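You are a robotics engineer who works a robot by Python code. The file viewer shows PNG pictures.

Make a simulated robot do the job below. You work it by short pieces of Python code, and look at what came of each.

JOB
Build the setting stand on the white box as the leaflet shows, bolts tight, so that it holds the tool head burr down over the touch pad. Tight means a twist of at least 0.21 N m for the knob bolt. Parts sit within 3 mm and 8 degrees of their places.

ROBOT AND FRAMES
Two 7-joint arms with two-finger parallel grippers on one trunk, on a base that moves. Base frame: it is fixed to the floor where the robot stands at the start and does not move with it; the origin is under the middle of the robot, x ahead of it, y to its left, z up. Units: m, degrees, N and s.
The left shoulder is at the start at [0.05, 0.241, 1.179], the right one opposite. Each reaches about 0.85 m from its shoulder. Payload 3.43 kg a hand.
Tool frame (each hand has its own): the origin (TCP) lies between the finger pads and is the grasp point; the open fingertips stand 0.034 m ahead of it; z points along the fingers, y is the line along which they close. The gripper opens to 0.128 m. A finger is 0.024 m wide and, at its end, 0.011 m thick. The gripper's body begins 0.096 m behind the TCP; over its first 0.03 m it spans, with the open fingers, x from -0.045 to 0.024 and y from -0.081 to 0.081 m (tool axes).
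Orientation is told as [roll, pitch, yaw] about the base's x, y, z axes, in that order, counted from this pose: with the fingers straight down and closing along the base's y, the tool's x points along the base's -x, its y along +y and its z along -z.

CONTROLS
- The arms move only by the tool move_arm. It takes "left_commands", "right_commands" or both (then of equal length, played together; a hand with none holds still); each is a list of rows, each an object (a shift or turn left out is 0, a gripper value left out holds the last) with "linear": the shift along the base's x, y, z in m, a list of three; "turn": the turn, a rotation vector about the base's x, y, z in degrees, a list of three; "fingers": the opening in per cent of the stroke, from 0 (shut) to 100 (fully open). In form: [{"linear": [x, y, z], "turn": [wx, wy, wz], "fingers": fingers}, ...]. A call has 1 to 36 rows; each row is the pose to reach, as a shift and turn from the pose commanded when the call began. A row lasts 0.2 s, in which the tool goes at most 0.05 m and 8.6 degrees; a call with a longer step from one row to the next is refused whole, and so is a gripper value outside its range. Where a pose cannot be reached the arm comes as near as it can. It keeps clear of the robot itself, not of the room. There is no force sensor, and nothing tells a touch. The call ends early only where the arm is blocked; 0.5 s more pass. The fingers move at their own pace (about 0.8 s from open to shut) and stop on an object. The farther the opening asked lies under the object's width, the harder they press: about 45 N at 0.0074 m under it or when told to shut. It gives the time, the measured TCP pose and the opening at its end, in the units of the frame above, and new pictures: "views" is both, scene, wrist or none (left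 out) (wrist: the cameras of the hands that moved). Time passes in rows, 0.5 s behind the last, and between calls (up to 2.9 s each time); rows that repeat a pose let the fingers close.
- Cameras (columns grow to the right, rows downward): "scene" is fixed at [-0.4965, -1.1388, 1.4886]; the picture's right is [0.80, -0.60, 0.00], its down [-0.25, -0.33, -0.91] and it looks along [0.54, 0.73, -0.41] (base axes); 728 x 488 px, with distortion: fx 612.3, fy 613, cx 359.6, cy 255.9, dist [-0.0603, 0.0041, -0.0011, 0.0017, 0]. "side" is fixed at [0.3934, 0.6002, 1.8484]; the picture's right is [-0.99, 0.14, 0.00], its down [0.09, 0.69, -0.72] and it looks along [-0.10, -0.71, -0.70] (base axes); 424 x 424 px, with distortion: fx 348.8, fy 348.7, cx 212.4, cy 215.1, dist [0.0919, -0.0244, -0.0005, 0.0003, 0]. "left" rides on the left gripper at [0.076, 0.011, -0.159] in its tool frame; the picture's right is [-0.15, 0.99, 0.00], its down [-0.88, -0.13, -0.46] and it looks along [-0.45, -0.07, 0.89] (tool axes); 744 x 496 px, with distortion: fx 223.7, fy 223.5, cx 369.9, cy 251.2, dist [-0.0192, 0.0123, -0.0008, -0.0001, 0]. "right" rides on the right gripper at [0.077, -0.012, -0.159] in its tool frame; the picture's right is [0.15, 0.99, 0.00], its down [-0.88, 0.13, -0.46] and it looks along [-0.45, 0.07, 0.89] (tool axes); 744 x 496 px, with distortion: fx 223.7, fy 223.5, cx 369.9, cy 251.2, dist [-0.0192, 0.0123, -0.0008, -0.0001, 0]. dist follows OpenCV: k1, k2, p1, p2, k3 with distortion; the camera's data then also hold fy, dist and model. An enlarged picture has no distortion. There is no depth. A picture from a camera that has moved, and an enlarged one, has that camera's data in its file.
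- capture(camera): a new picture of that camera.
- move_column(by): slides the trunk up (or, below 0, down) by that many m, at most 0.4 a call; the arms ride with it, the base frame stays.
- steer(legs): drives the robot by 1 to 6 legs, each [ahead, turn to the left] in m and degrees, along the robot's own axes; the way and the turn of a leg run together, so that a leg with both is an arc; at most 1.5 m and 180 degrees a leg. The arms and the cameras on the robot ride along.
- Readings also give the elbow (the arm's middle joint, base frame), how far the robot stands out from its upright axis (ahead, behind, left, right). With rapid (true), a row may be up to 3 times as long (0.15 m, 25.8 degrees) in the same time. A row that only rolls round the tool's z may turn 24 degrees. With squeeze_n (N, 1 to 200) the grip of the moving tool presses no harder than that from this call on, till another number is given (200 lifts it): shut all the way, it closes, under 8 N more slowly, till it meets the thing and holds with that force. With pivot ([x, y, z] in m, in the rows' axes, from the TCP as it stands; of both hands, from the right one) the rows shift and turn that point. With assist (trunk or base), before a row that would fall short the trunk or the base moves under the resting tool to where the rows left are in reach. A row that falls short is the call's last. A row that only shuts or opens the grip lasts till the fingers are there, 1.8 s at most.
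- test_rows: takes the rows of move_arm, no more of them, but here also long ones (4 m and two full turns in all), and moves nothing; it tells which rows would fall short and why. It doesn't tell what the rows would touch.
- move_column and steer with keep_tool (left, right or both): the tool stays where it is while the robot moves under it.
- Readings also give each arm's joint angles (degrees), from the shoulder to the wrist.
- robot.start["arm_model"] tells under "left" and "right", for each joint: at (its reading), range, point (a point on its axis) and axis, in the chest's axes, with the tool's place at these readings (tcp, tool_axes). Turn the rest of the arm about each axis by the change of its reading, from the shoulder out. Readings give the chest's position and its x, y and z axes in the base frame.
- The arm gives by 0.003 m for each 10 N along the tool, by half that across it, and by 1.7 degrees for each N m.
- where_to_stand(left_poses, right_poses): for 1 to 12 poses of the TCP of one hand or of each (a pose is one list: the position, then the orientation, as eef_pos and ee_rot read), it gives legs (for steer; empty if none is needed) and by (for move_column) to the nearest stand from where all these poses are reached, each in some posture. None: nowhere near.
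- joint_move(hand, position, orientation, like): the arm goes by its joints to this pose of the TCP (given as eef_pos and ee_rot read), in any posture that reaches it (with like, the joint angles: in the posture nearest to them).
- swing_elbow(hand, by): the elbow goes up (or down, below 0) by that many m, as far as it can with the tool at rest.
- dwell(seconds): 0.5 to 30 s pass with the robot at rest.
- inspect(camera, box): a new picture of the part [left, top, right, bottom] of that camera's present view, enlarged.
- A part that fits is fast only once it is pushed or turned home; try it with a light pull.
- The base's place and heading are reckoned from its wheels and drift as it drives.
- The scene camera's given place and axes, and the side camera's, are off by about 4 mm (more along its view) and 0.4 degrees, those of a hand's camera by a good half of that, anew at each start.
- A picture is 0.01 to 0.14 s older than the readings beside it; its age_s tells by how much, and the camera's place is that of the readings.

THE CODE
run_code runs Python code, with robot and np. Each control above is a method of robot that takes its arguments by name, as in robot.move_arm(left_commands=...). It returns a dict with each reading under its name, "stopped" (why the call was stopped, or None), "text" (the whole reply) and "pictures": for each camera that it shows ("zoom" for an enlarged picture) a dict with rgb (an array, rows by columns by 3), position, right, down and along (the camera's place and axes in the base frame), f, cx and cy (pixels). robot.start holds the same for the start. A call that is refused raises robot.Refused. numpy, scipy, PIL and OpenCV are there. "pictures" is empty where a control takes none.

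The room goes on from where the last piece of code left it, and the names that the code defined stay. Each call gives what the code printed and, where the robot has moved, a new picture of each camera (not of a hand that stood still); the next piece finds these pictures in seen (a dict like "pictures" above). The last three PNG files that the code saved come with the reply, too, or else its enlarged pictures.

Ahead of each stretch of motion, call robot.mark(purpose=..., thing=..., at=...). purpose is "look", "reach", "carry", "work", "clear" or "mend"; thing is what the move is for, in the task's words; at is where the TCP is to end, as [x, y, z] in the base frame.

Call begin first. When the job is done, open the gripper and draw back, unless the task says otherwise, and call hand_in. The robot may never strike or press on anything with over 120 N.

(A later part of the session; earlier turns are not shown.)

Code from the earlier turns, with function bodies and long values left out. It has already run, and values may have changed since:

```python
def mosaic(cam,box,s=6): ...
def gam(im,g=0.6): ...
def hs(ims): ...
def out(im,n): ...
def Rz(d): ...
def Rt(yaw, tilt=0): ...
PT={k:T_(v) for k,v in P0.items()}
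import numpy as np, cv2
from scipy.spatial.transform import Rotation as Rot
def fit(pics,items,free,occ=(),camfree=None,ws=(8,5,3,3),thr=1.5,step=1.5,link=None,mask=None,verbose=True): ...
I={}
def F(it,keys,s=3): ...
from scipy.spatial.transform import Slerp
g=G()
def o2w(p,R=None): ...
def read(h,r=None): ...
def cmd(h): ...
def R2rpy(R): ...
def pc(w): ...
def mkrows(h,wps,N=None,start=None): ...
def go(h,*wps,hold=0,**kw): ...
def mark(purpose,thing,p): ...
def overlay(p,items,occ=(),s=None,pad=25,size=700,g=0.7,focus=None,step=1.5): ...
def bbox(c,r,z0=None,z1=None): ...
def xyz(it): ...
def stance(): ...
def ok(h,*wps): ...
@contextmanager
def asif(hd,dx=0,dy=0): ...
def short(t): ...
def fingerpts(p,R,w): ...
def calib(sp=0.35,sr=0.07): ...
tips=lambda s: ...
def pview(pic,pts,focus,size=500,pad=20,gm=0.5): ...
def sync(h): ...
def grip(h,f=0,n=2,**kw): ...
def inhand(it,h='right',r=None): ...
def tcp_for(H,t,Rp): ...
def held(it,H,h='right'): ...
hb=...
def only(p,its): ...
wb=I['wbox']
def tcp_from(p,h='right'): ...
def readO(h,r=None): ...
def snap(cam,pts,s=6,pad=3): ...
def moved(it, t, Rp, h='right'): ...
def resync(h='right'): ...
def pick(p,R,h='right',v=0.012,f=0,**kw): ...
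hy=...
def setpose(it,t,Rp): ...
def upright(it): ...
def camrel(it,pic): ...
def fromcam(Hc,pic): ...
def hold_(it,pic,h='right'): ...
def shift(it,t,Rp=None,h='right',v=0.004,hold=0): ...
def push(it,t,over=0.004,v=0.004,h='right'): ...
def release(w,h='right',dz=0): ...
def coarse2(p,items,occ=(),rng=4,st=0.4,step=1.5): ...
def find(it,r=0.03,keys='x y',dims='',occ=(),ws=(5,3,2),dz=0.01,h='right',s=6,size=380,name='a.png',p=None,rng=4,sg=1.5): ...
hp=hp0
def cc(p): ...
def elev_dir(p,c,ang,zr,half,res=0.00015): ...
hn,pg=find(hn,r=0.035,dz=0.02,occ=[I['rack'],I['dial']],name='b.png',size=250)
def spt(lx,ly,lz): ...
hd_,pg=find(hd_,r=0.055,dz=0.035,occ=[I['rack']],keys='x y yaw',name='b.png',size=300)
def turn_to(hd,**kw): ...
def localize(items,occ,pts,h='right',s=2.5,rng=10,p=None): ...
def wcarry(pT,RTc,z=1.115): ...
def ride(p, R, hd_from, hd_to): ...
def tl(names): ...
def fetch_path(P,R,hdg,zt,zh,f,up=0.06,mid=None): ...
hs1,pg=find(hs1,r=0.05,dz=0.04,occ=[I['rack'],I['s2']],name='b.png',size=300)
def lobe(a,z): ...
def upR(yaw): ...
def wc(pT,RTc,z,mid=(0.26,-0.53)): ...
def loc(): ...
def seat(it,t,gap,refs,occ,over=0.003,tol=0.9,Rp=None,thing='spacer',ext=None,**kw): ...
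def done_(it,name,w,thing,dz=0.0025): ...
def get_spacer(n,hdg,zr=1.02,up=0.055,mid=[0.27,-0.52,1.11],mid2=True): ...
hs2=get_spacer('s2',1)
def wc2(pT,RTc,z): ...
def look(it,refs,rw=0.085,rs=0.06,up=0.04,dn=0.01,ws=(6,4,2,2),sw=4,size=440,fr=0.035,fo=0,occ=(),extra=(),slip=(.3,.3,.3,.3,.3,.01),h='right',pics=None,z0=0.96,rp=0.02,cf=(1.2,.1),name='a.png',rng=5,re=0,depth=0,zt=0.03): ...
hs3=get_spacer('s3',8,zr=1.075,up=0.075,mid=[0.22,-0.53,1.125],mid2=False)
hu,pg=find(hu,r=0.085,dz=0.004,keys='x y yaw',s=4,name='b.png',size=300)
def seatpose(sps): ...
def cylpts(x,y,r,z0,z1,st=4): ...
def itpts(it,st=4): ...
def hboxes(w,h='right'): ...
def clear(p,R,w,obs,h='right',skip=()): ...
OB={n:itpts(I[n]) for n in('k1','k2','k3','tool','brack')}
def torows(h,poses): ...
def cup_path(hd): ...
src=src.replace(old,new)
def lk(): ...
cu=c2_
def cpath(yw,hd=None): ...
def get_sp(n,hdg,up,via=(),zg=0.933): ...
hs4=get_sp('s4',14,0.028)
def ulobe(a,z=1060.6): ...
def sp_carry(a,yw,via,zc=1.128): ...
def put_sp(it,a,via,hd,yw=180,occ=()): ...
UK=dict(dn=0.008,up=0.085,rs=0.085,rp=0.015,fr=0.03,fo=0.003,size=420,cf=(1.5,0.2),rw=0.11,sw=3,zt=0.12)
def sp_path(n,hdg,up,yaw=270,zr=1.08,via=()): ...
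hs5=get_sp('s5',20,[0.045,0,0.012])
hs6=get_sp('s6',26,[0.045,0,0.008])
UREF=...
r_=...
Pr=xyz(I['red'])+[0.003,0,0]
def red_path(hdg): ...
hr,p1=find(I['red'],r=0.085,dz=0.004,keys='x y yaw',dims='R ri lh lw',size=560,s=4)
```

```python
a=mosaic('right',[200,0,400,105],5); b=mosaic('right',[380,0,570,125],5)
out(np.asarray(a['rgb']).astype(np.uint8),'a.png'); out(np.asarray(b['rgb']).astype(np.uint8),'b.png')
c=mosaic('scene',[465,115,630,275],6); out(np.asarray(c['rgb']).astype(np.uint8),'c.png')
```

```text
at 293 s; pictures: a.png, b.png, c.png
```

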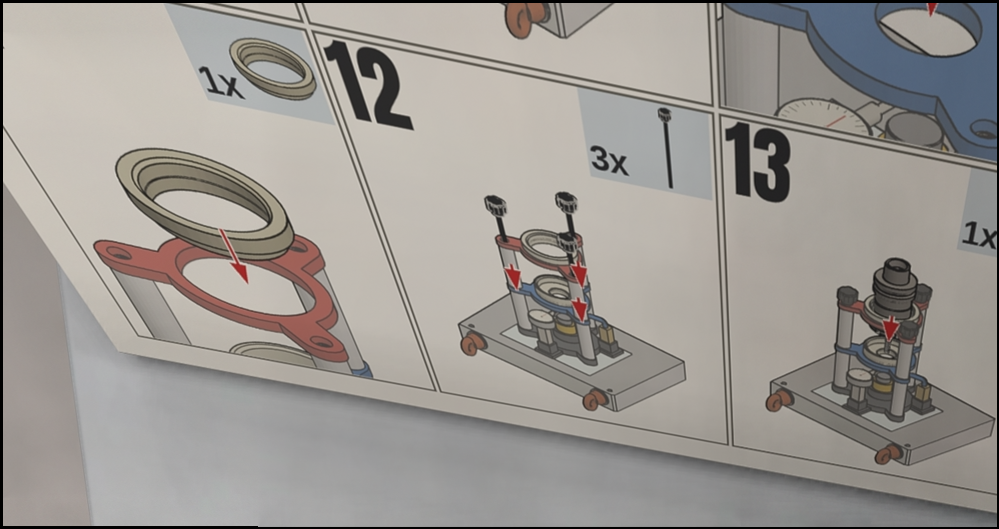

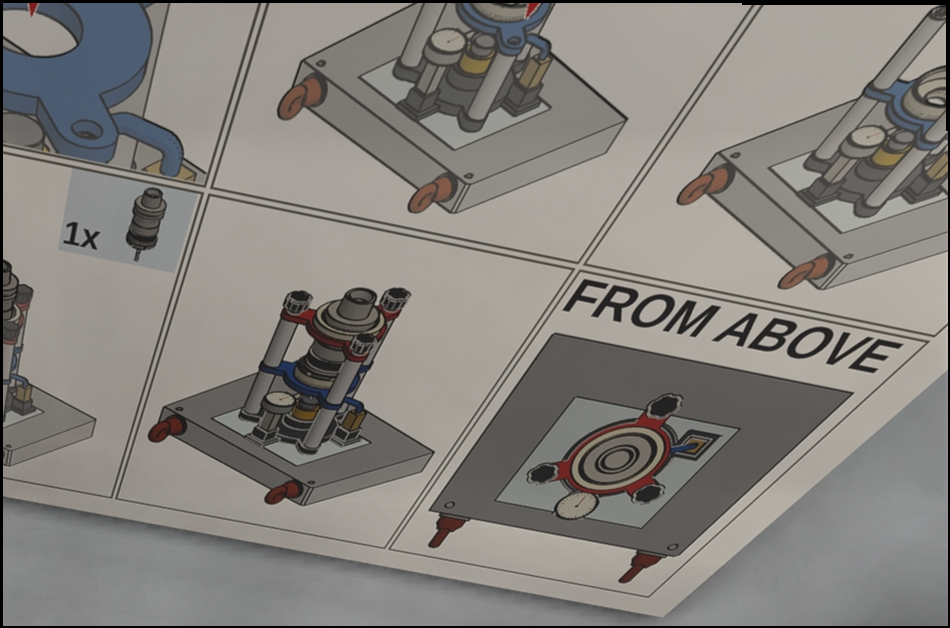

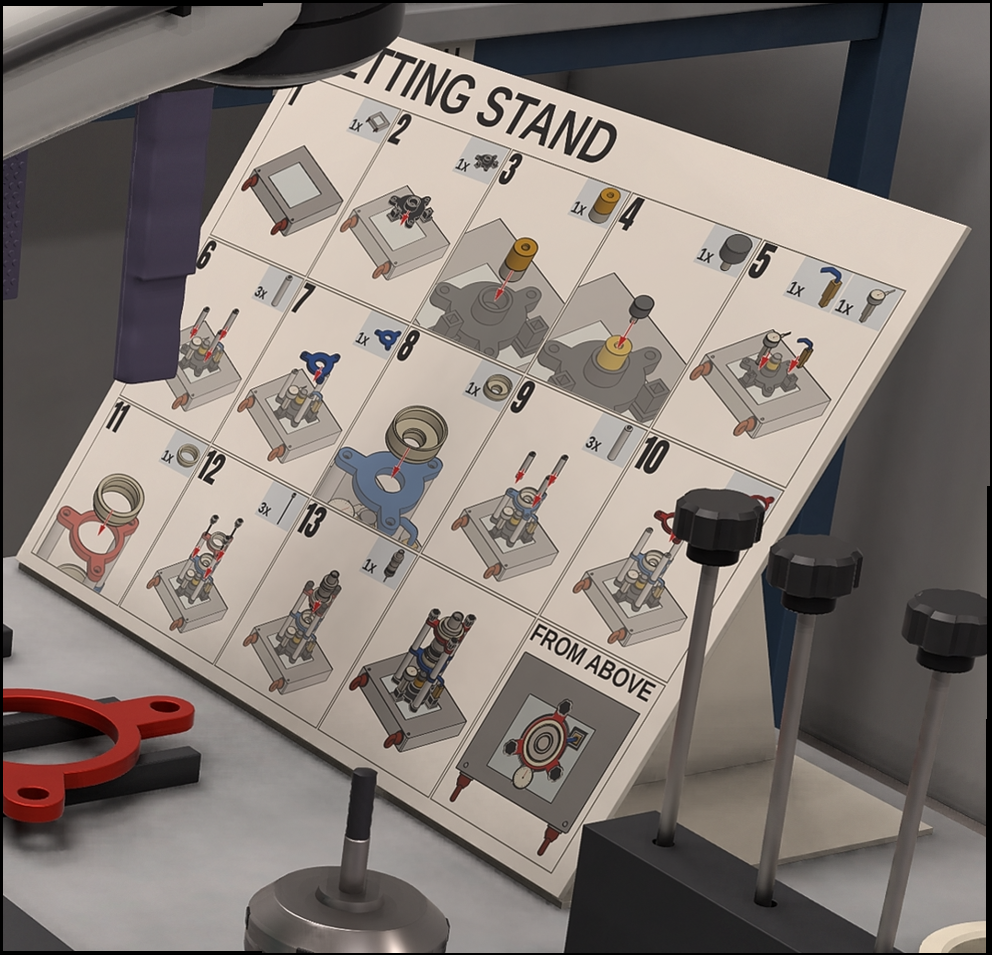

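```python
pT=[hr['x']/1000+0.003,hr['y']/1000,0.8935]
resync(); o,t,n=ok('right',dict(p=pT,R=Rt(180))); assert o,t
pick(pT,Rt(180),v=0.028)
hr,pg=find(hr,r=0.085,dz=0.004,keys='x y yaw',name='b.png',size=520,s=4); hold_(hr,pg); print('in hand',g.H[0]*1000,g.last['right_width'])
g.left.remove('red'); g.it=hr
```

```text
t=296.6 stopped=None chest=[ 0.0971 -0.1245  1.2238] base=[0.0969, -0.1262, -9.4]
  right [603.4   5.8 892. ] [ -0.09   0.14 179.98] w=93.1 | read-cmd [-2.33  0.49 -1.51] [ 0.09 -0.14 -0.02] q [81.1, -4.5, -95.4, 61.7, -95.7, 81.6, 71.5]
fit n=413 med=0.39 inl=0.88 red.x=603.49(0.04) red.y=5.69(0.04) red.yaw=0.01(0.05)
in hand [-1.2136 -0.0198 28.0366] 0.0931
at 297 s; pictures: scene, right, side, b.png
```

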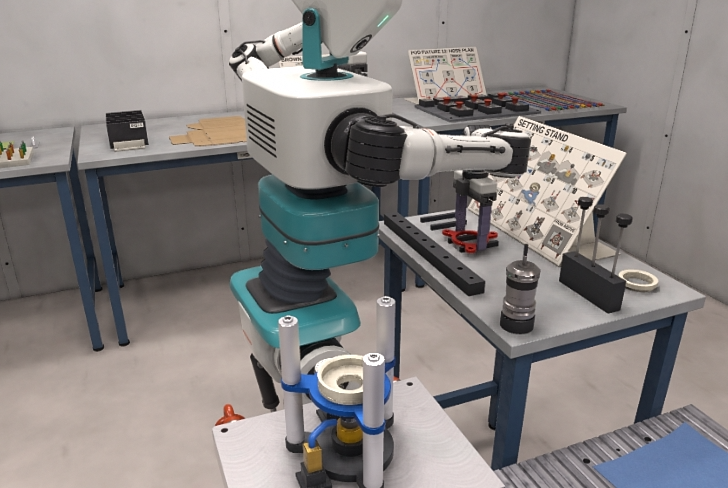

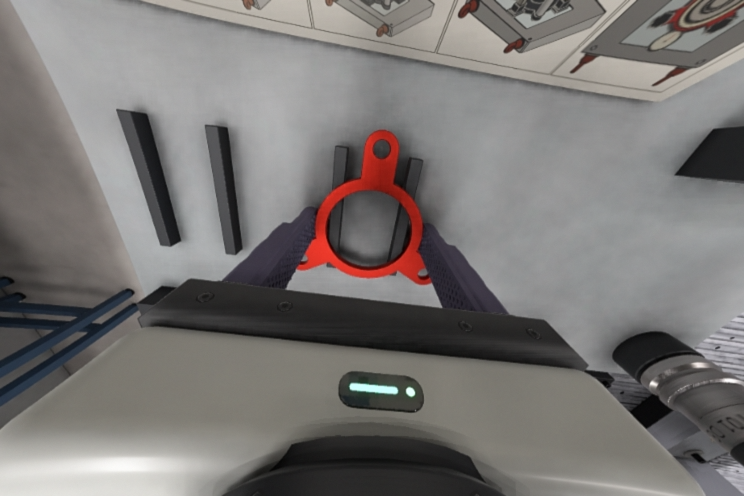

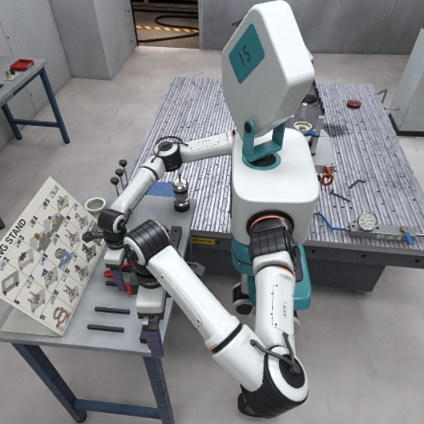

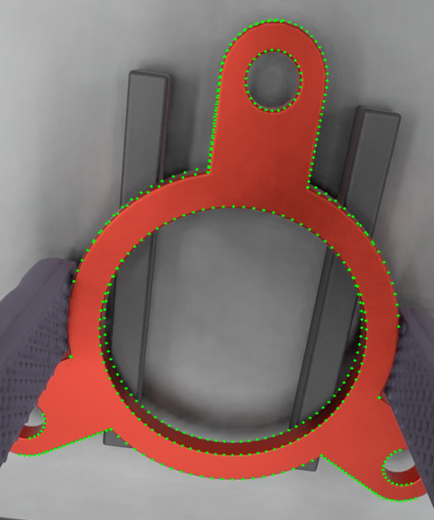

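```python
tR,yR,rr=seatpose([hs4,hs5,hs6][2:]+[hs4,hs5]); print(tR,yR,rr)
RTc=Rz(yR)@g.H[1].T; pT=tR+[0,0,0.0037+0.009]-RTc@g.H[0]; print(pT,R2rpy(RTc))
p0,_=cmd('right')
with asif(-60):
    pq,Rq=cmd('right'); o,t,n=ok('right',dict(p=[pq[0],pq[1],1.19],r=0.001),dict(p=[pT[0],pT[1],1.19],R=RTc,r=0.001),dict(p=pT-[0,0,0.018])); print(o,t[:200])
assert o
mark('carry','red ring plate',pT-[0,0,0.0127])
go('right',dict(p=p0+[0,0,0.008],v=0.008,r=0.002),dict(p=[p0[0],p0[1],1.19])); turn_to(-60.5); loc()
w=[dict(p=[pT[0],pT[1],1.19],R=RTc,r=0.005),dict(p=pT,v=0.008)]; o,t,n=ok('right',*w,dict(p=pT-[0,0,0.018])); assert o,t
go('right',*w)
RREF=[hs4,hs5,hs6,hu,cu,hb,wb,hs1,hs2,hs3]
RK=dict(dn=0.008,up=0.012,rs=0.085,rp=0.085,fr=0.075,fo=0,size=560,cf=(1.5,0.2),rw=0.13,sw=3,zt=0.185)
look(hr,RREF,occ=[hp,hn,hd_,hy],slip=(.3,.3,.3,.5,.5,.3),depth=1.5,rng=7,extra=F(hs4,'x y z',.5)+F(hs5,'x y z',.5)+F(hs6,'x y z',.5),**RK)
print(seatpose([hs6,hs4,hs5]))
```

```text
[ 0.0088 -0.6926  1.1393] -90.02610876705363 [67.9033 68.146  68.2938]
[ 0.0087 -0.6938  1.18  ] [-0.0086  0.0734 89.9406]
True every row is in reach
t=299.0 stopped=None chest=[ 0.0971 -0.1244  1.2233] base=[0.0969, -0.1262, -9.4]
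  right [ 604.3    8.3 1190.7] [ -0.19   0.04 179.98] w=93.1 | read-cmd [-1.49  2.98  0.69] [ 0.19 -0.04 -0.02] q [110.8, -9.8, -81.3, 47.2, -77.9, 107.2, 65.1]
t=302.4 stopped=None chest=[ 0.0973 -0.1244  1.2233] base=[0.095, -0.1307, -74.9]
  left [ 599.9 -173.  1164. ] [  0.13  -0.13 -60.02] w=127.8 | read-cmd [0. 0. 0.] [0. 0. 0.] q [157.5, 83.1, -123.6, 121.5, -65.2, 114.5, -137.5]
  right [ 422.  -494.2 1190. ] [ -0.03   0.03 114.48] w=93.1 | read-cmd [0. 0. 0.] [0. 0. 0.] q [110.7, -9.9, -81.3, 47.3, -77.9, 107.2, 65.1]
stance [  0.1222  -0.1007 -62.4239   1.2227]
fit n=286 med=0.20 inl=0.83 D.x=-3.31(0.88) D.y=-7.83(0.74) D.yaw=-2.19(0.07)
  cam 0 [-0.    0.14 -0.29] [-0.012 -0.012 -0.007]
  D change [0.25, -2.41, 0.09] score 1.71 stance [  0.1224  -0.1031 -62.3371   1.2227]
t=305.4 stopped=None chest=[ 0.0982 -0.1239  1.2249] base=[0.095, -0.1307, -74.9]
  right [   7.2 -694.1 1181.2] [-0.04  0.01 89.76] w=93.1 | read-cmd [-1.5  -0.33  1.19] [ 0.06 -0.03 -0.18] q [122.2, 56.7, -101.0, 83.5, -74.2, 108.0, 55.3]
fit n=3478 med=0.38 inl=0.87 cam.tx=0.86(0.12) cam.ty=0.61(0.15) cam.tz=0.52(0.14) cam.ax=0.10(0.03) cam.ay=0.09(0.02) cam.az=0.10(0.04) slip.x=0.00(0.05) slip.y=0.04(0.12) slip.z=0.02(0.27) slip.rx=-0.26(0.06) slip.ry=-0.02(0.07) slip.yaw=0.06(0.05) slip.d=0.16(0.32) s4.x=-50.18(0.06) s4.y=-658.31(0.21) s4.z=1060.66(0.17) s5.x=8.93(0.08) s5.y=-760.75(0.18) s5.z=1060.50(0.16) s6.x=67.65(0.18) s6.y=-658.49(0.36) s6.z=1060.86(0.30)
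  part [   6.46 -692.83 1152.21] rx ry yaw [ -0.25  -0.03 -90.17] inhand [-1.3 -0.  28.2]
(array([ 0.0088, -0.6925,  1.1394]), np.float64(-89.99013538952816), array([67.9775, 68.1769, 68.2345]))
at 305 s; pictures: scene, right, left, side, a.png
```

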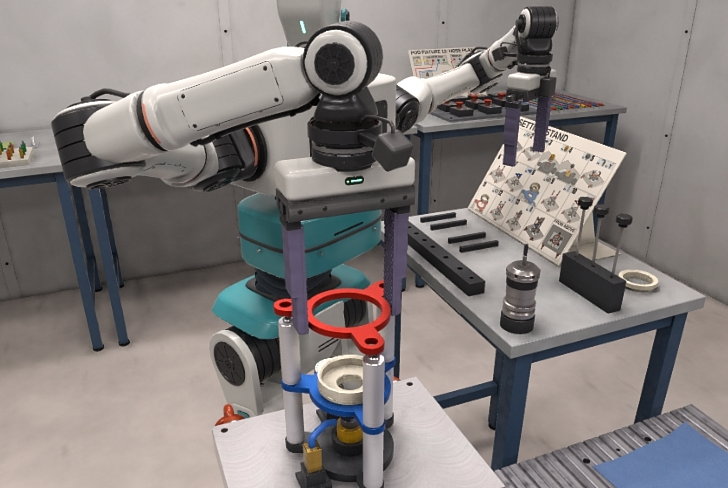

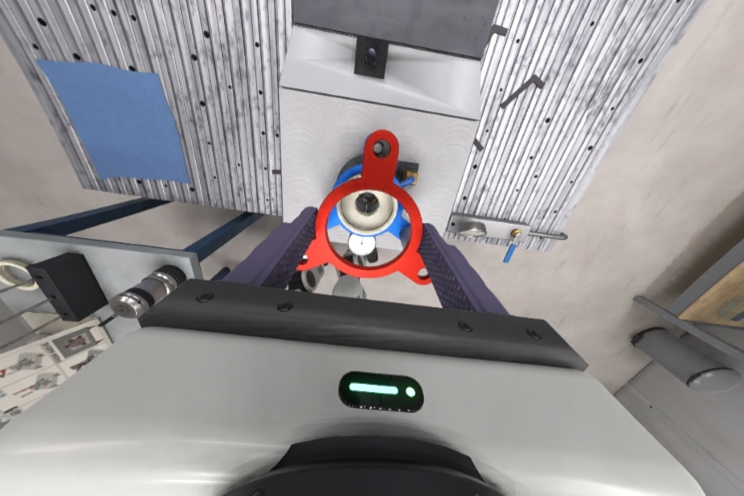

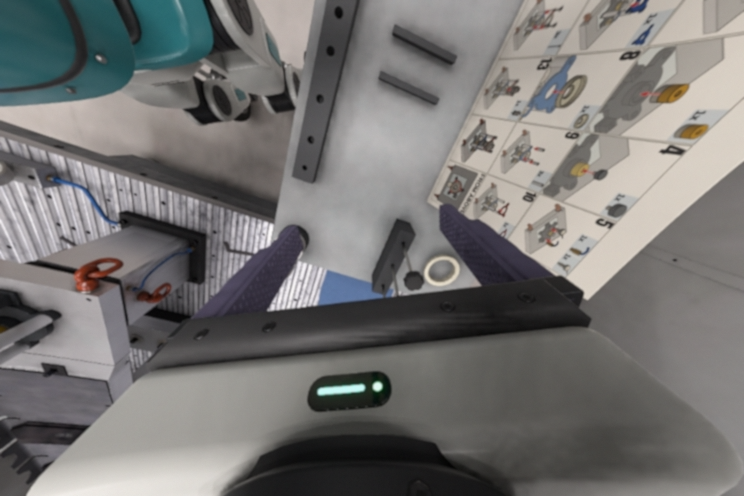

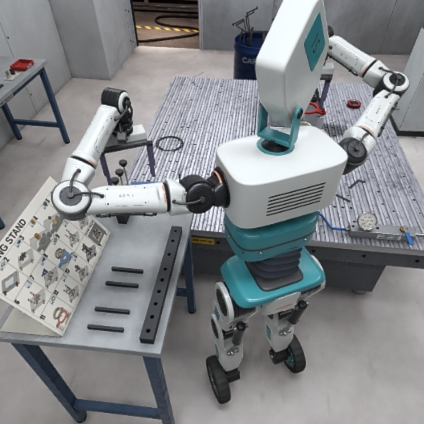

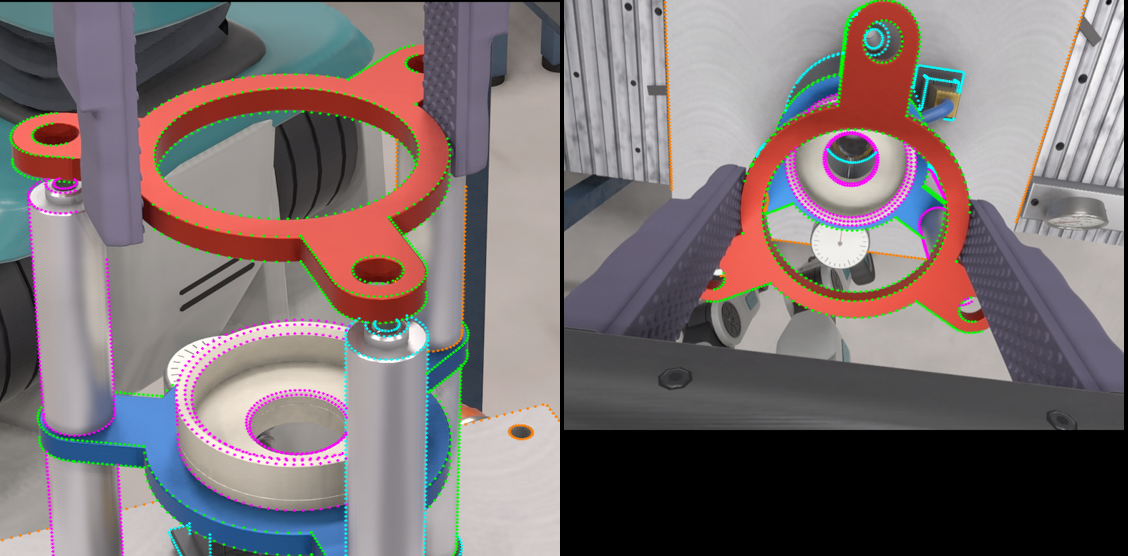

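```python
tR,yR,_=seatpose([hs6,hs4,hs5]); RK['size']=480
r_=seat(hr,tR,0.0052,RREF,[hp,hn,hd_,hy],Rp=Rz(yR),thing='red ring plate',tol=0.85,ext=F(hs4,'x y',.4)+F(hs5,'x y',.4)+F(hs6,'x y',.4)+F(hu,'x y',.5),**RK); print(r_)
```

```text
t=306.3 stopped=None chest=[ 0.098  -0.124   1.2249] base=[0.095, -0.1307, -74.9]
  right [   9.2 -693.7 1173.6] [-0.04 -0.09 89.76] w=93.1 | read-cmd [-1.91 -0.1   1.23] [-0.09 -0.06 -0.35] q [121.4, 57.0, -101.1, 84.5, -74.4, 106.9, 55.9]
fit n=3221 med=0.39 inl=0.85 cam.tx=1.94(0.17) cam.ty=1.71(0.21) cam.tz=0.97(0.15) cam.ax=0.07(0.04) cam.ay=-0.02(0.03) cam.az=0.03(0.03) slip.x=0.04(0.04) slip.y=-0.04(0.06) slip.z=0.06(0.11) slip.rx=-0.03(0.07) slip.ry=0.06(0.07) slip.yaw=0.00(0.01)
  part [   8.75 -692.53 1143.83] rx ry yaw [ -0.24  -0.02 -90.2 ] inhand [-1.3 -0.1 28.1]
err [-0.053  -0.0138]
t=307.3 stopped=None chest=[ 0.0982 -0.1237  1.2249] base=[0.095, -0.1307, -74.9]
  right [   9.9 -693.9 1169.7] [-0.14  0.01 89.76] w=93.1 | read-cmd [-1.21 -0.25  4.78] [-0.19 -0.16 -0.35] q [120.9, 57.5, -101.1, 85.2, -74.7, 106.2, 56.0]
fit n=3175 med=0.39 inl=0.85 cam.tx=2.72(0.17) cam.ty=-0.42(0.22) cam.tz=-0.90(0.16) cam.ax=0.07(0.04) cam.ay=-0.05(0.03) cam.az=0.07(0.04) slip.x=0.00(0.05) slip.y=0.03(0.07) slip.z=-0.05(0.12) slip.rx=-0.14(0.07) slip.ry=0.05(0.07) slip.yaw=-0.00(0.04) s4.x=-50.17(0.05) s4.y=-658.33(0.14) s5.x=8.88(0.06) s5.y=-760.67(0.11) s6.x=67.73(0.11) s6.y=-658.45(0.19) blue.x=8.69(0.05) blue.y=-692.66(0.07)
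  part [   8.68 -692.73 1138.81] rx ry yaw [ -0.38  -0.14 -90.16] inhand [-1.3 -0.1 28.2]
end err [-0.1162 -0.2156 -0.5658]
True
at 307 s; pictures: scene, right, side, a.png, b.png
```

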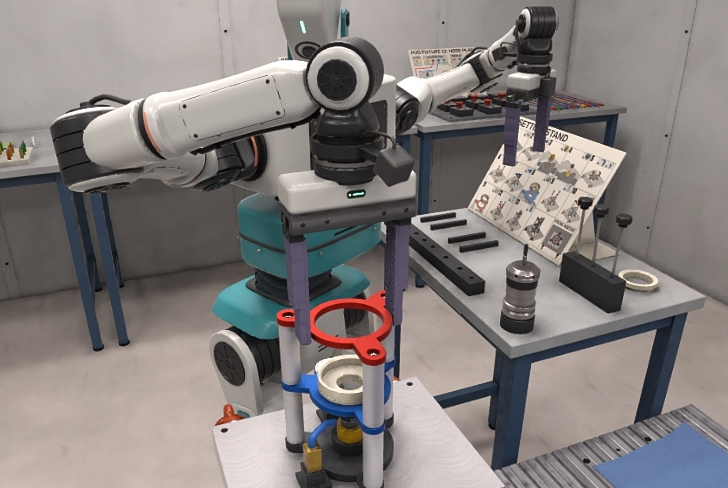

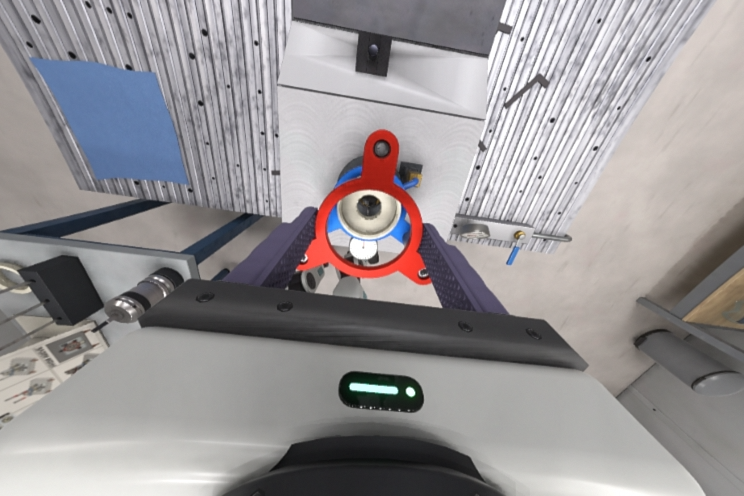

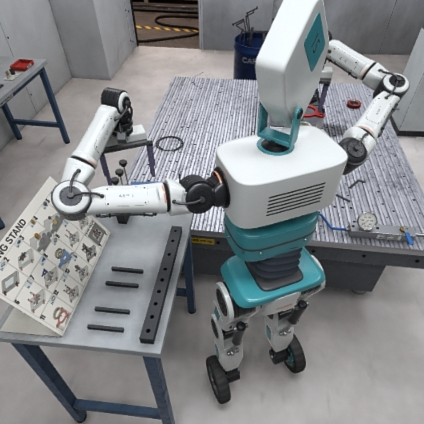

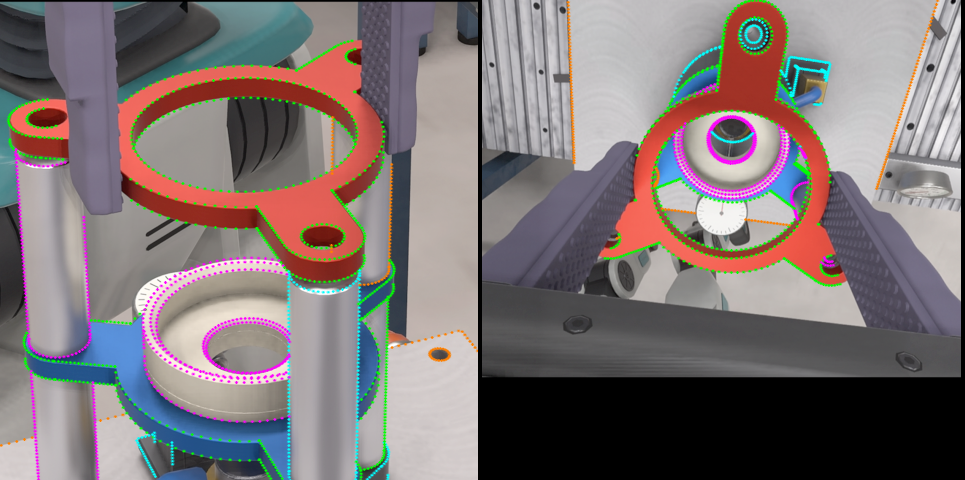

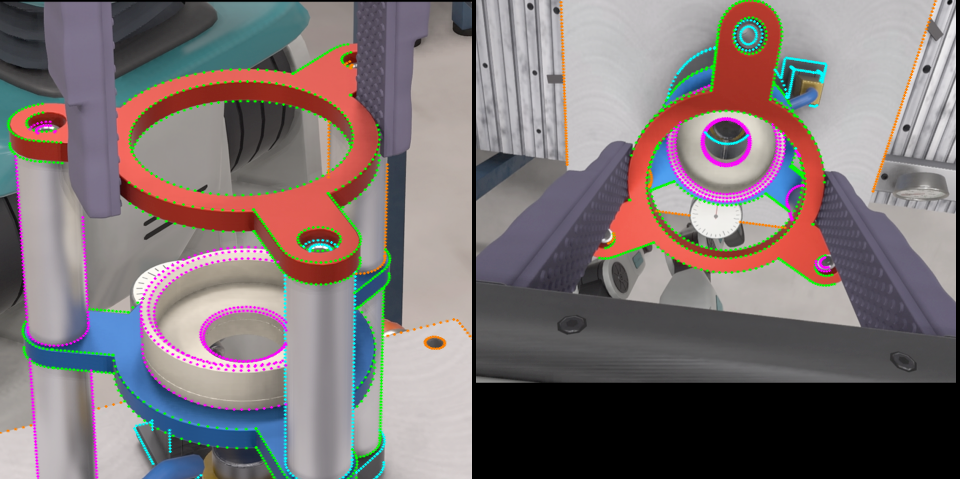

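```python
hr['z']=1139.1
done_(hr,'red',0.106,'red ring plate',dz=0.003)
Pg=xyz(I['ring'])
zb=snap('right',bbox(lobe(0,0)*[1,1,0]+[0,0,1.143],0.016),6); out(gam(np.asarray(zb['rgb']),0.6),'a.png')
def leafpts():
    a,b,c=[np.array(PT[k]) for k in('lBL','lBR','lTR')]; return np.array([b+u*(a-b)+v*(c-b) for u in np.linspace(0,1,60) for v in np.linspace(0,1,50)])
OB['leaf']=leafpts()
print(clear([Pg[0],Pg[1],0.893],Rt(180),0.1,OB))
for hd in(20,24,28,32):
    with asif(hd):
        p0,R0_=cmd('right')
        o,t,n=ok('right',dict(p=p0+[0,0,.028],r=.001),dict(p=[Pg[0],Pg[1],1.15],R=Rt(180),r=0.03),dict(p=[Pg[0],Pg[1],0.893],r=.001),dict(p=[Pg[0],Pg[1],1.12],r=.02),dict(p=[p0[0],p0[1],1.205]))
        print(hd,o,p0,'' if o else short(t)[:200])
```

```text
t=308.4 stopped=None chest=[ 0.0981 -0.1239  1.2249] base=[0.095, -0.1307, -74.9]
  right [  11.3 -694.2 1169.2] [-0.04  0.01 89.76] w=105.9 | read-cmd [ 0.19 -0.56  1.28] [-0.19 -0.06 -0.35] q [120.9, 57.2, -101.0, 84.8, -74.6, 106.5, 56.0]
{'k1': (76.5, 'wrist'), 'k2': (77.2, 'wrist'), 'k3': (72.9, 'wrist'), 'tool': (277.0, 'body'), 'brack': (101.2, 'body'), 'leaf': (56.3, 'body')}
20 True [ 0.694  -0.2922  1.1679] 
24 True [ 0.7059 -0.2519  1.1679] 
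28 True [ 0.7149 -0.2109  1.1679] 
32 True [ 0.721  -0.1694  1.1679]
at 308 s; pictures: scene, right, side, a.png
```

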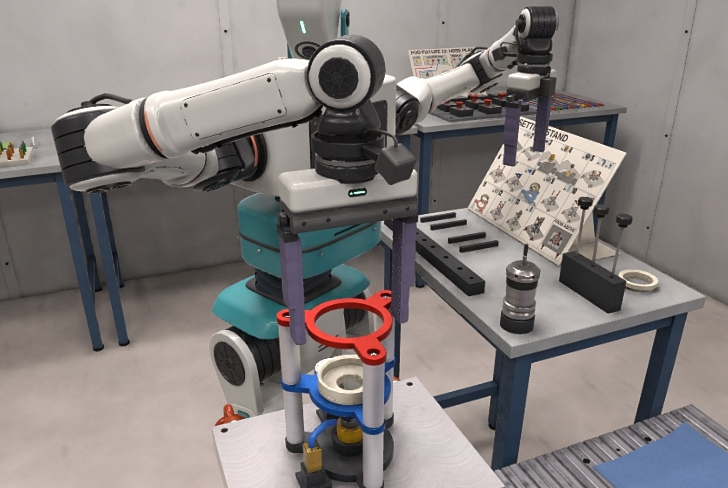

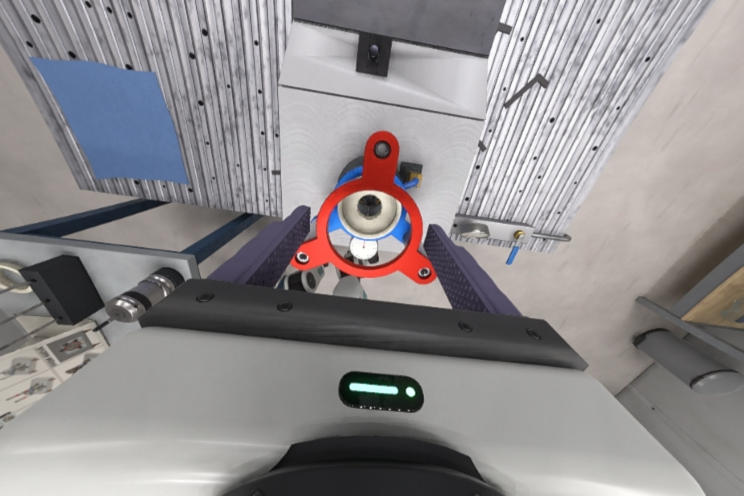

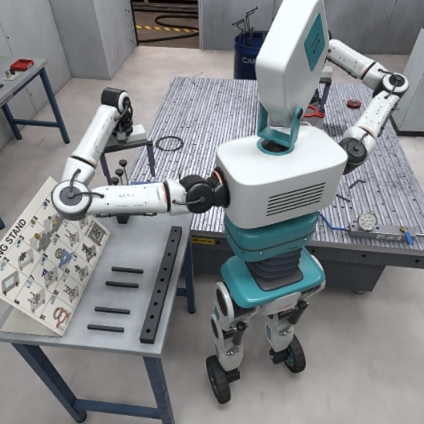

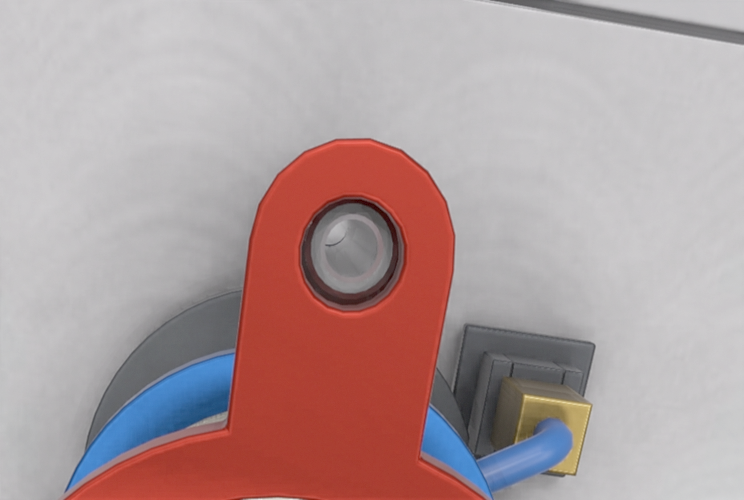

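```python
mark('reach','cream ring',[Pg[0],Pg[1],0.893])
p0,R0_=cmd('right'); go('right',dict(p=p0+[0,0,0.028],v=0.03)); turn_to(23.5)
# localise on the bolt rack, the tool head's holder and the table's end
pic=snap('right',np.vstack([bbox(Pg,0.06,0.85,0.87),bbox([0.703,-0.33,0.9],0.09,0.85,0.92),bbox([0.48,-0.1,0.86],0.14,0.85,0.88)]),2)
localize([I['ring'],I['brack'],I['rack']],[I['tool'],I['table'],I['k1'],I['k2'],I['k3']],None,p=pic); resync()
out(overlay(pic,[I['ring'],I['brack'],I['rack']],occ=[I['k1'],I['k2'],I['k3']],size=700),'a.png'); print(cmd('right')[0])
```

```text
t=309.5 stopped=None chest=[ 0.0981 -0.1239  1.2249] base=[0.095, -0.1307, -74.9]
  right [  11.2 -693.2 1196.9] [-0.04  0.01 89.86] w=105.9 | read-cmd [0.08 0.35 0.98] [-0.19 -0.06 -0.25] q [122.8, 55.2, -99.7, 81.5, -73.8, 109.8, 55.3]
t=313.6 stopped=None chest=[ 0.0981 -0.124   1.2249] base=[0.0976, -0.1201, 8.6]
  left [ 257.1  359.5 1163.7] [ 0.17 -0.13 22.46] w=127.8 | read-cmd [0. 0. 0.] [0. 0. 0.] q [157.4, 83.3, -123.5, 121.7, -65.4, 114.4, -137.6]
  right [ 697.6 -276.6 1196.7] [  0.01  -0.06 174.16] w=105.9 | read-cmd [0. 0. 0.] [0. 0. 0.] q [122.7, 55.2, -99.6, 81.5, -73.8, 109.9, 54.8]
stance [ 0.1229 -0.1027 23.0834  1.2243]
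fit n=501 med=0.30 inl=0.94 D.x=-3.14(0.73) D.y=-8.31(1.02) D.yaw=-0.47(0.07)
  cam 0 [-0.02 -0.02  0.03] [-0.021 -0.035 -0.012]
  D change [0.17, -0.49, -0.2] score 1.82 stance [ 0.1231 -0.1032 22.8839  1.2243]
[ 0.7029 -0.2596  1.1954]
at 314 s; pictures: scene, right, left, side, a.png
```

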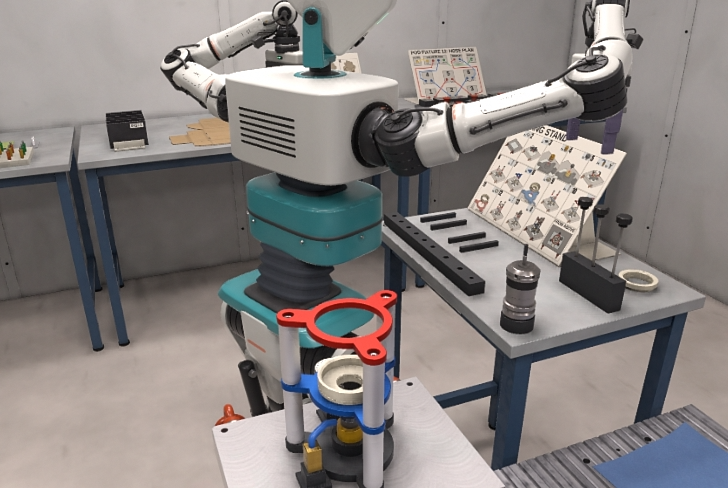

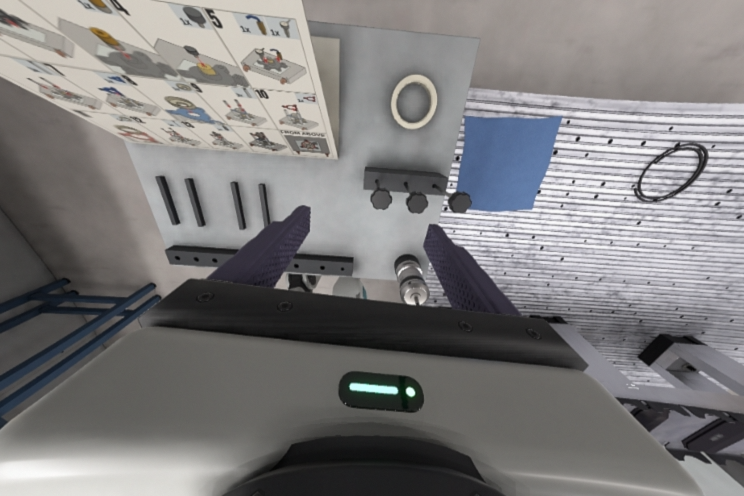

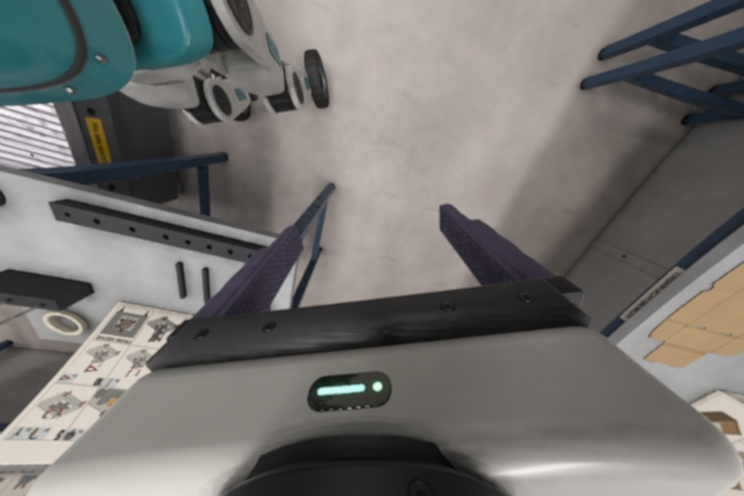

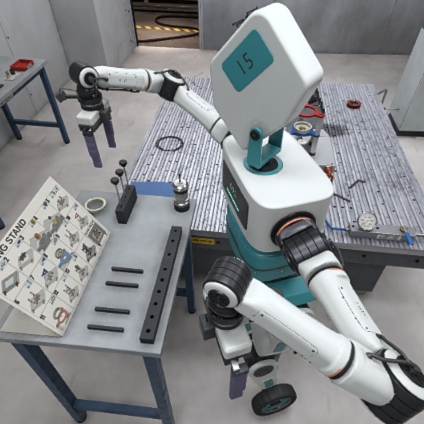

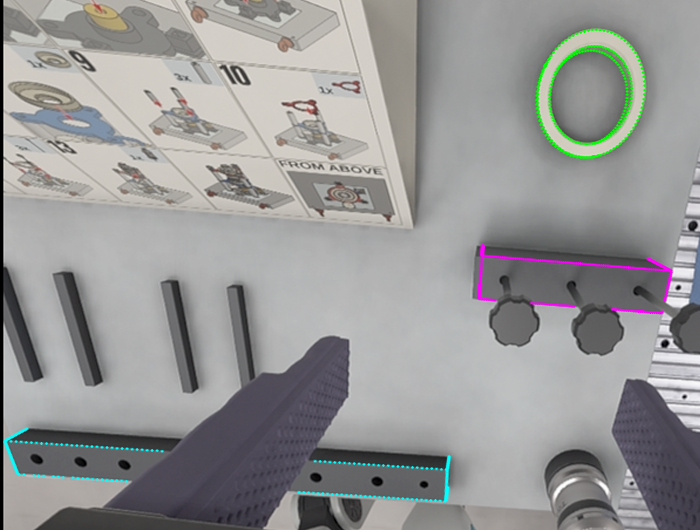

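```python
kpts=np.vstack([bbox([I[n]['x']/1000,I[n]['y']/1000,1.04],0.025,0.915,1.06) for n in('k1','k2','k3')])
KP=[snap('right',kpts,6),snap('scene',kpts,6)]
w=[dict(p=[Pg[0]-0.01,Pg[1],1.14],R=Rt(180),r=0.06,f=pc(0.1)),dict(p=[Pg[0],Pg[1],0.94],v=0.04)]
ps=mkrows('right',w); print([ (round(p[2]*1000),min(v[0] for v in clear(p,R,0.1,OB).values())) for p,R,f in ps])
o,t,n=ok('right',*w); assert o,t
go('right',*w)
print({k:v for k,v in g.last.items() if 'elbow' in k}, o2w(np.array(g.last['right_elbow'])) if 'right_elbow' in g.last else '')
hg,p1=find(I['ring'],r=0.055,dz=0.005,keys='x y',size=460); print(hg)
```

```text
[(1191, 103.4), (1182, 94.1), (1168, 89.1), (1151, 87.5), (1122, 79.9), (1086, 74.5), (1050, 68.9), (1013, 58.8), (977, 56.4), (951, 56.4), (940, 56.3)]
t=316.2 stopped=None chest=[ 0.0981 -0.1238  1.2247] base=[0.0976, -0.1201, 8.6]
  right [ 838.5 -330.5  940.2] [   0.21    0.14 -179.72] w=100.0 | read-cmd [0.43 0.34 0.22] [-0.21 -0.14  0.28] q [91.3, 47.9, -105.5, 46.7, -79.5, 80.0, 20.8]
{'left_elbow': [0.0898, 0.4274, 1.268], 'right_elbow': [0.4375, -0.5343, 1.2233]} [ 0.5533 -0.417   1.223 ]
fit n=251 med=0.77 inl=0.63 ring.x=839.46(0.05) ring.y=-330.80(0.05)
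{'k': 'ring', 'x': 839.462433967969, 'y': -330.80366052281113, 'z': 857.7830387049703, 'R': 41.819442765661485, 'ri': 32.22608620096812, 'h': 9.724986772272098, 'c': 2, 'r': 38.0, 'l': 7.5}
at 316 s; pictures: scene, right, side, a.png
```

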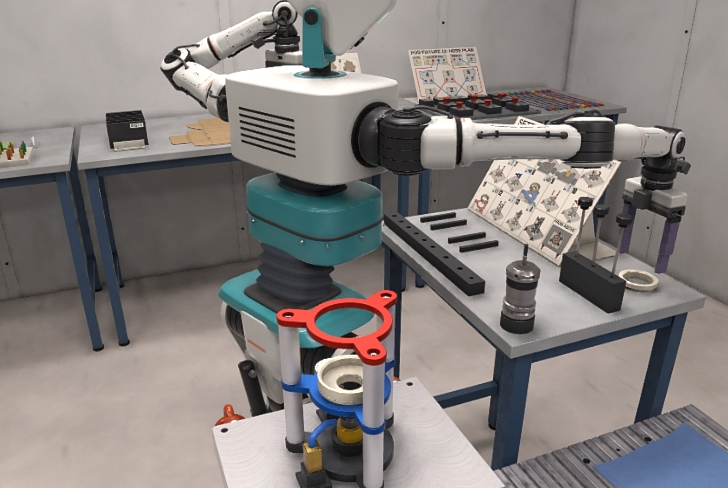

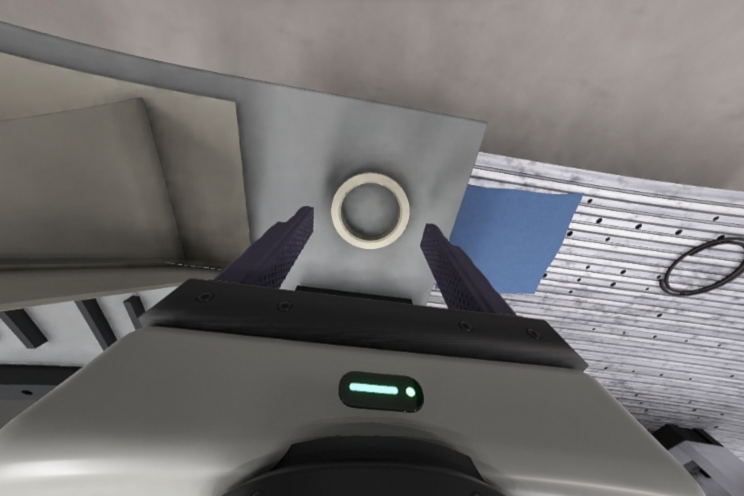

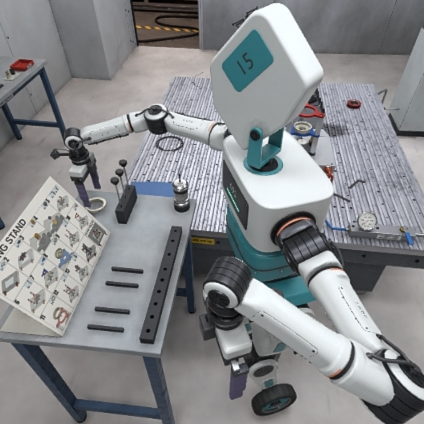

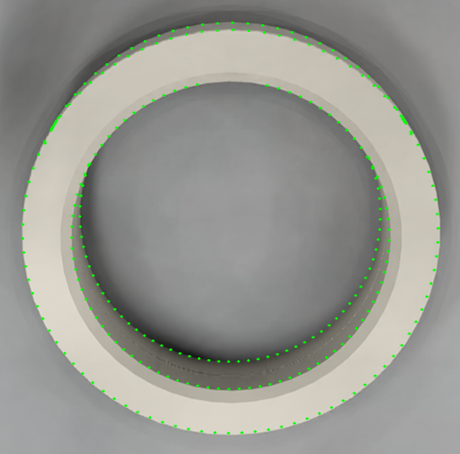

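```python
old=[l for l in src.split('\n') if "if k=='ring'" in l][0]
new="    if k=='ring': return [('t',0,0,d['R'],d['ri']+d['c'],d['h']-d['c'],d['h'],'OI'),('t',0,0,d['R'],d['ri'],0,d['h']-d['c'],'Ios'),('t',0,0,d['r'],d['ri'],-d['l'],0,'is')]"
src=src.replace(old,new); exec(src)
ps_=snap('scene',bbox(xyz(hg),0.06,0.845,0.92),6)
hg['r']=37.0; ga=dict(hg); gb=dict(hg,x=838.1,y=-330.8)
def lk():
    for k in 'R ri h c l r'.split(): gb[k]=ga[k]
pa=dict(p1,only=[ga]); pb=dict(ps_,only=[gb])
fit([pa,pb],[ga,gb],F(ga,'x y',1)+F(ga,'z',1.5)+F(gb,'x y',1.5)+F(gb,'z',.4)+F(ga,'R',.15)+F(ga,'ri h c l r',.5),link=lk,occ=[I['k1'],I['k2'],I['k3'],I['brack']],ws=(6,4,3,2),step=1.2)
out(hs([overlay(pa,[ga],size=460),overlay(pb,[gb],occ=[I['k1'],I['k2'],I['k3'],I['brack']],size=460)]),'b.png'); print(read('right')[0])
```

```text
fit n=633 med=0.15 inl=0.97 ring.x=839.61(0.14) ring.y=-330.91(0.04) ring.z=858.56(0.42) ring.x=838.68(0.59) ring.y=-330.65(0.51) ring.z=857.87(0.35) ring.R=41.87(0.08) ring.ri=32.22(0.06) ring.h=9.95(0.17) ring.c=2.01(0.05) ring.l=7.68(0.25) ring.r=37.00(0.50)
[ 0.839  -0.3295  0.9399]
at 316 s; pictures: b.png
```

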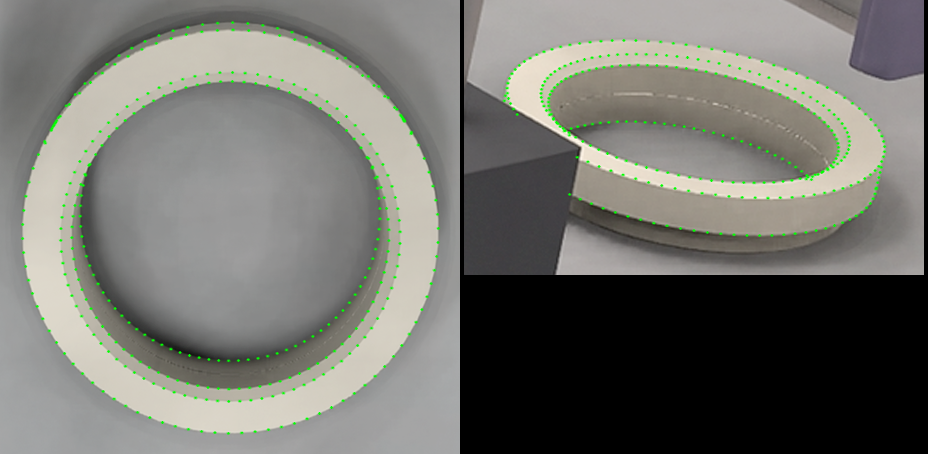

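```python
hg=ga; pT=[hg['x']/1000,hg['y']/1000,0.8936]
pick(pT,Rt(180),v=0.016)
hg,pg=find(hg,r=0.05,dz=0.005,keys='x y z',name='b.png',size=460); hold_(hg,pg); g.it=hg; print('in hand',g.H[0]*1000,g.last['right_width'])
```

```text
t=318.6 stopped=None chest=[ 0.0981 -0.1239  1.2247] base=[0.0976, -0.1201, 8.6]
  right [ 838.2 -331.1  894.6] [ -0.09  -0.26 179.78] w=82.5 | read-cmd [-1.44 -0.19  1.02] [ 0.09  0.26 -0.22] q [85.5, 45.6, -104.8, 41.9, -78.4, 76.0, 18.7]
fit n=320 med=0.18 inl=0.99 ring.x=839.31(0.04) ring.y=-332.15(0.03) ring.z=856.74(0.11)
in hand [ 0.2     0.0475 36.093 ] 0.0825
at 319 s; pictures: scene, right, side, b.png
```

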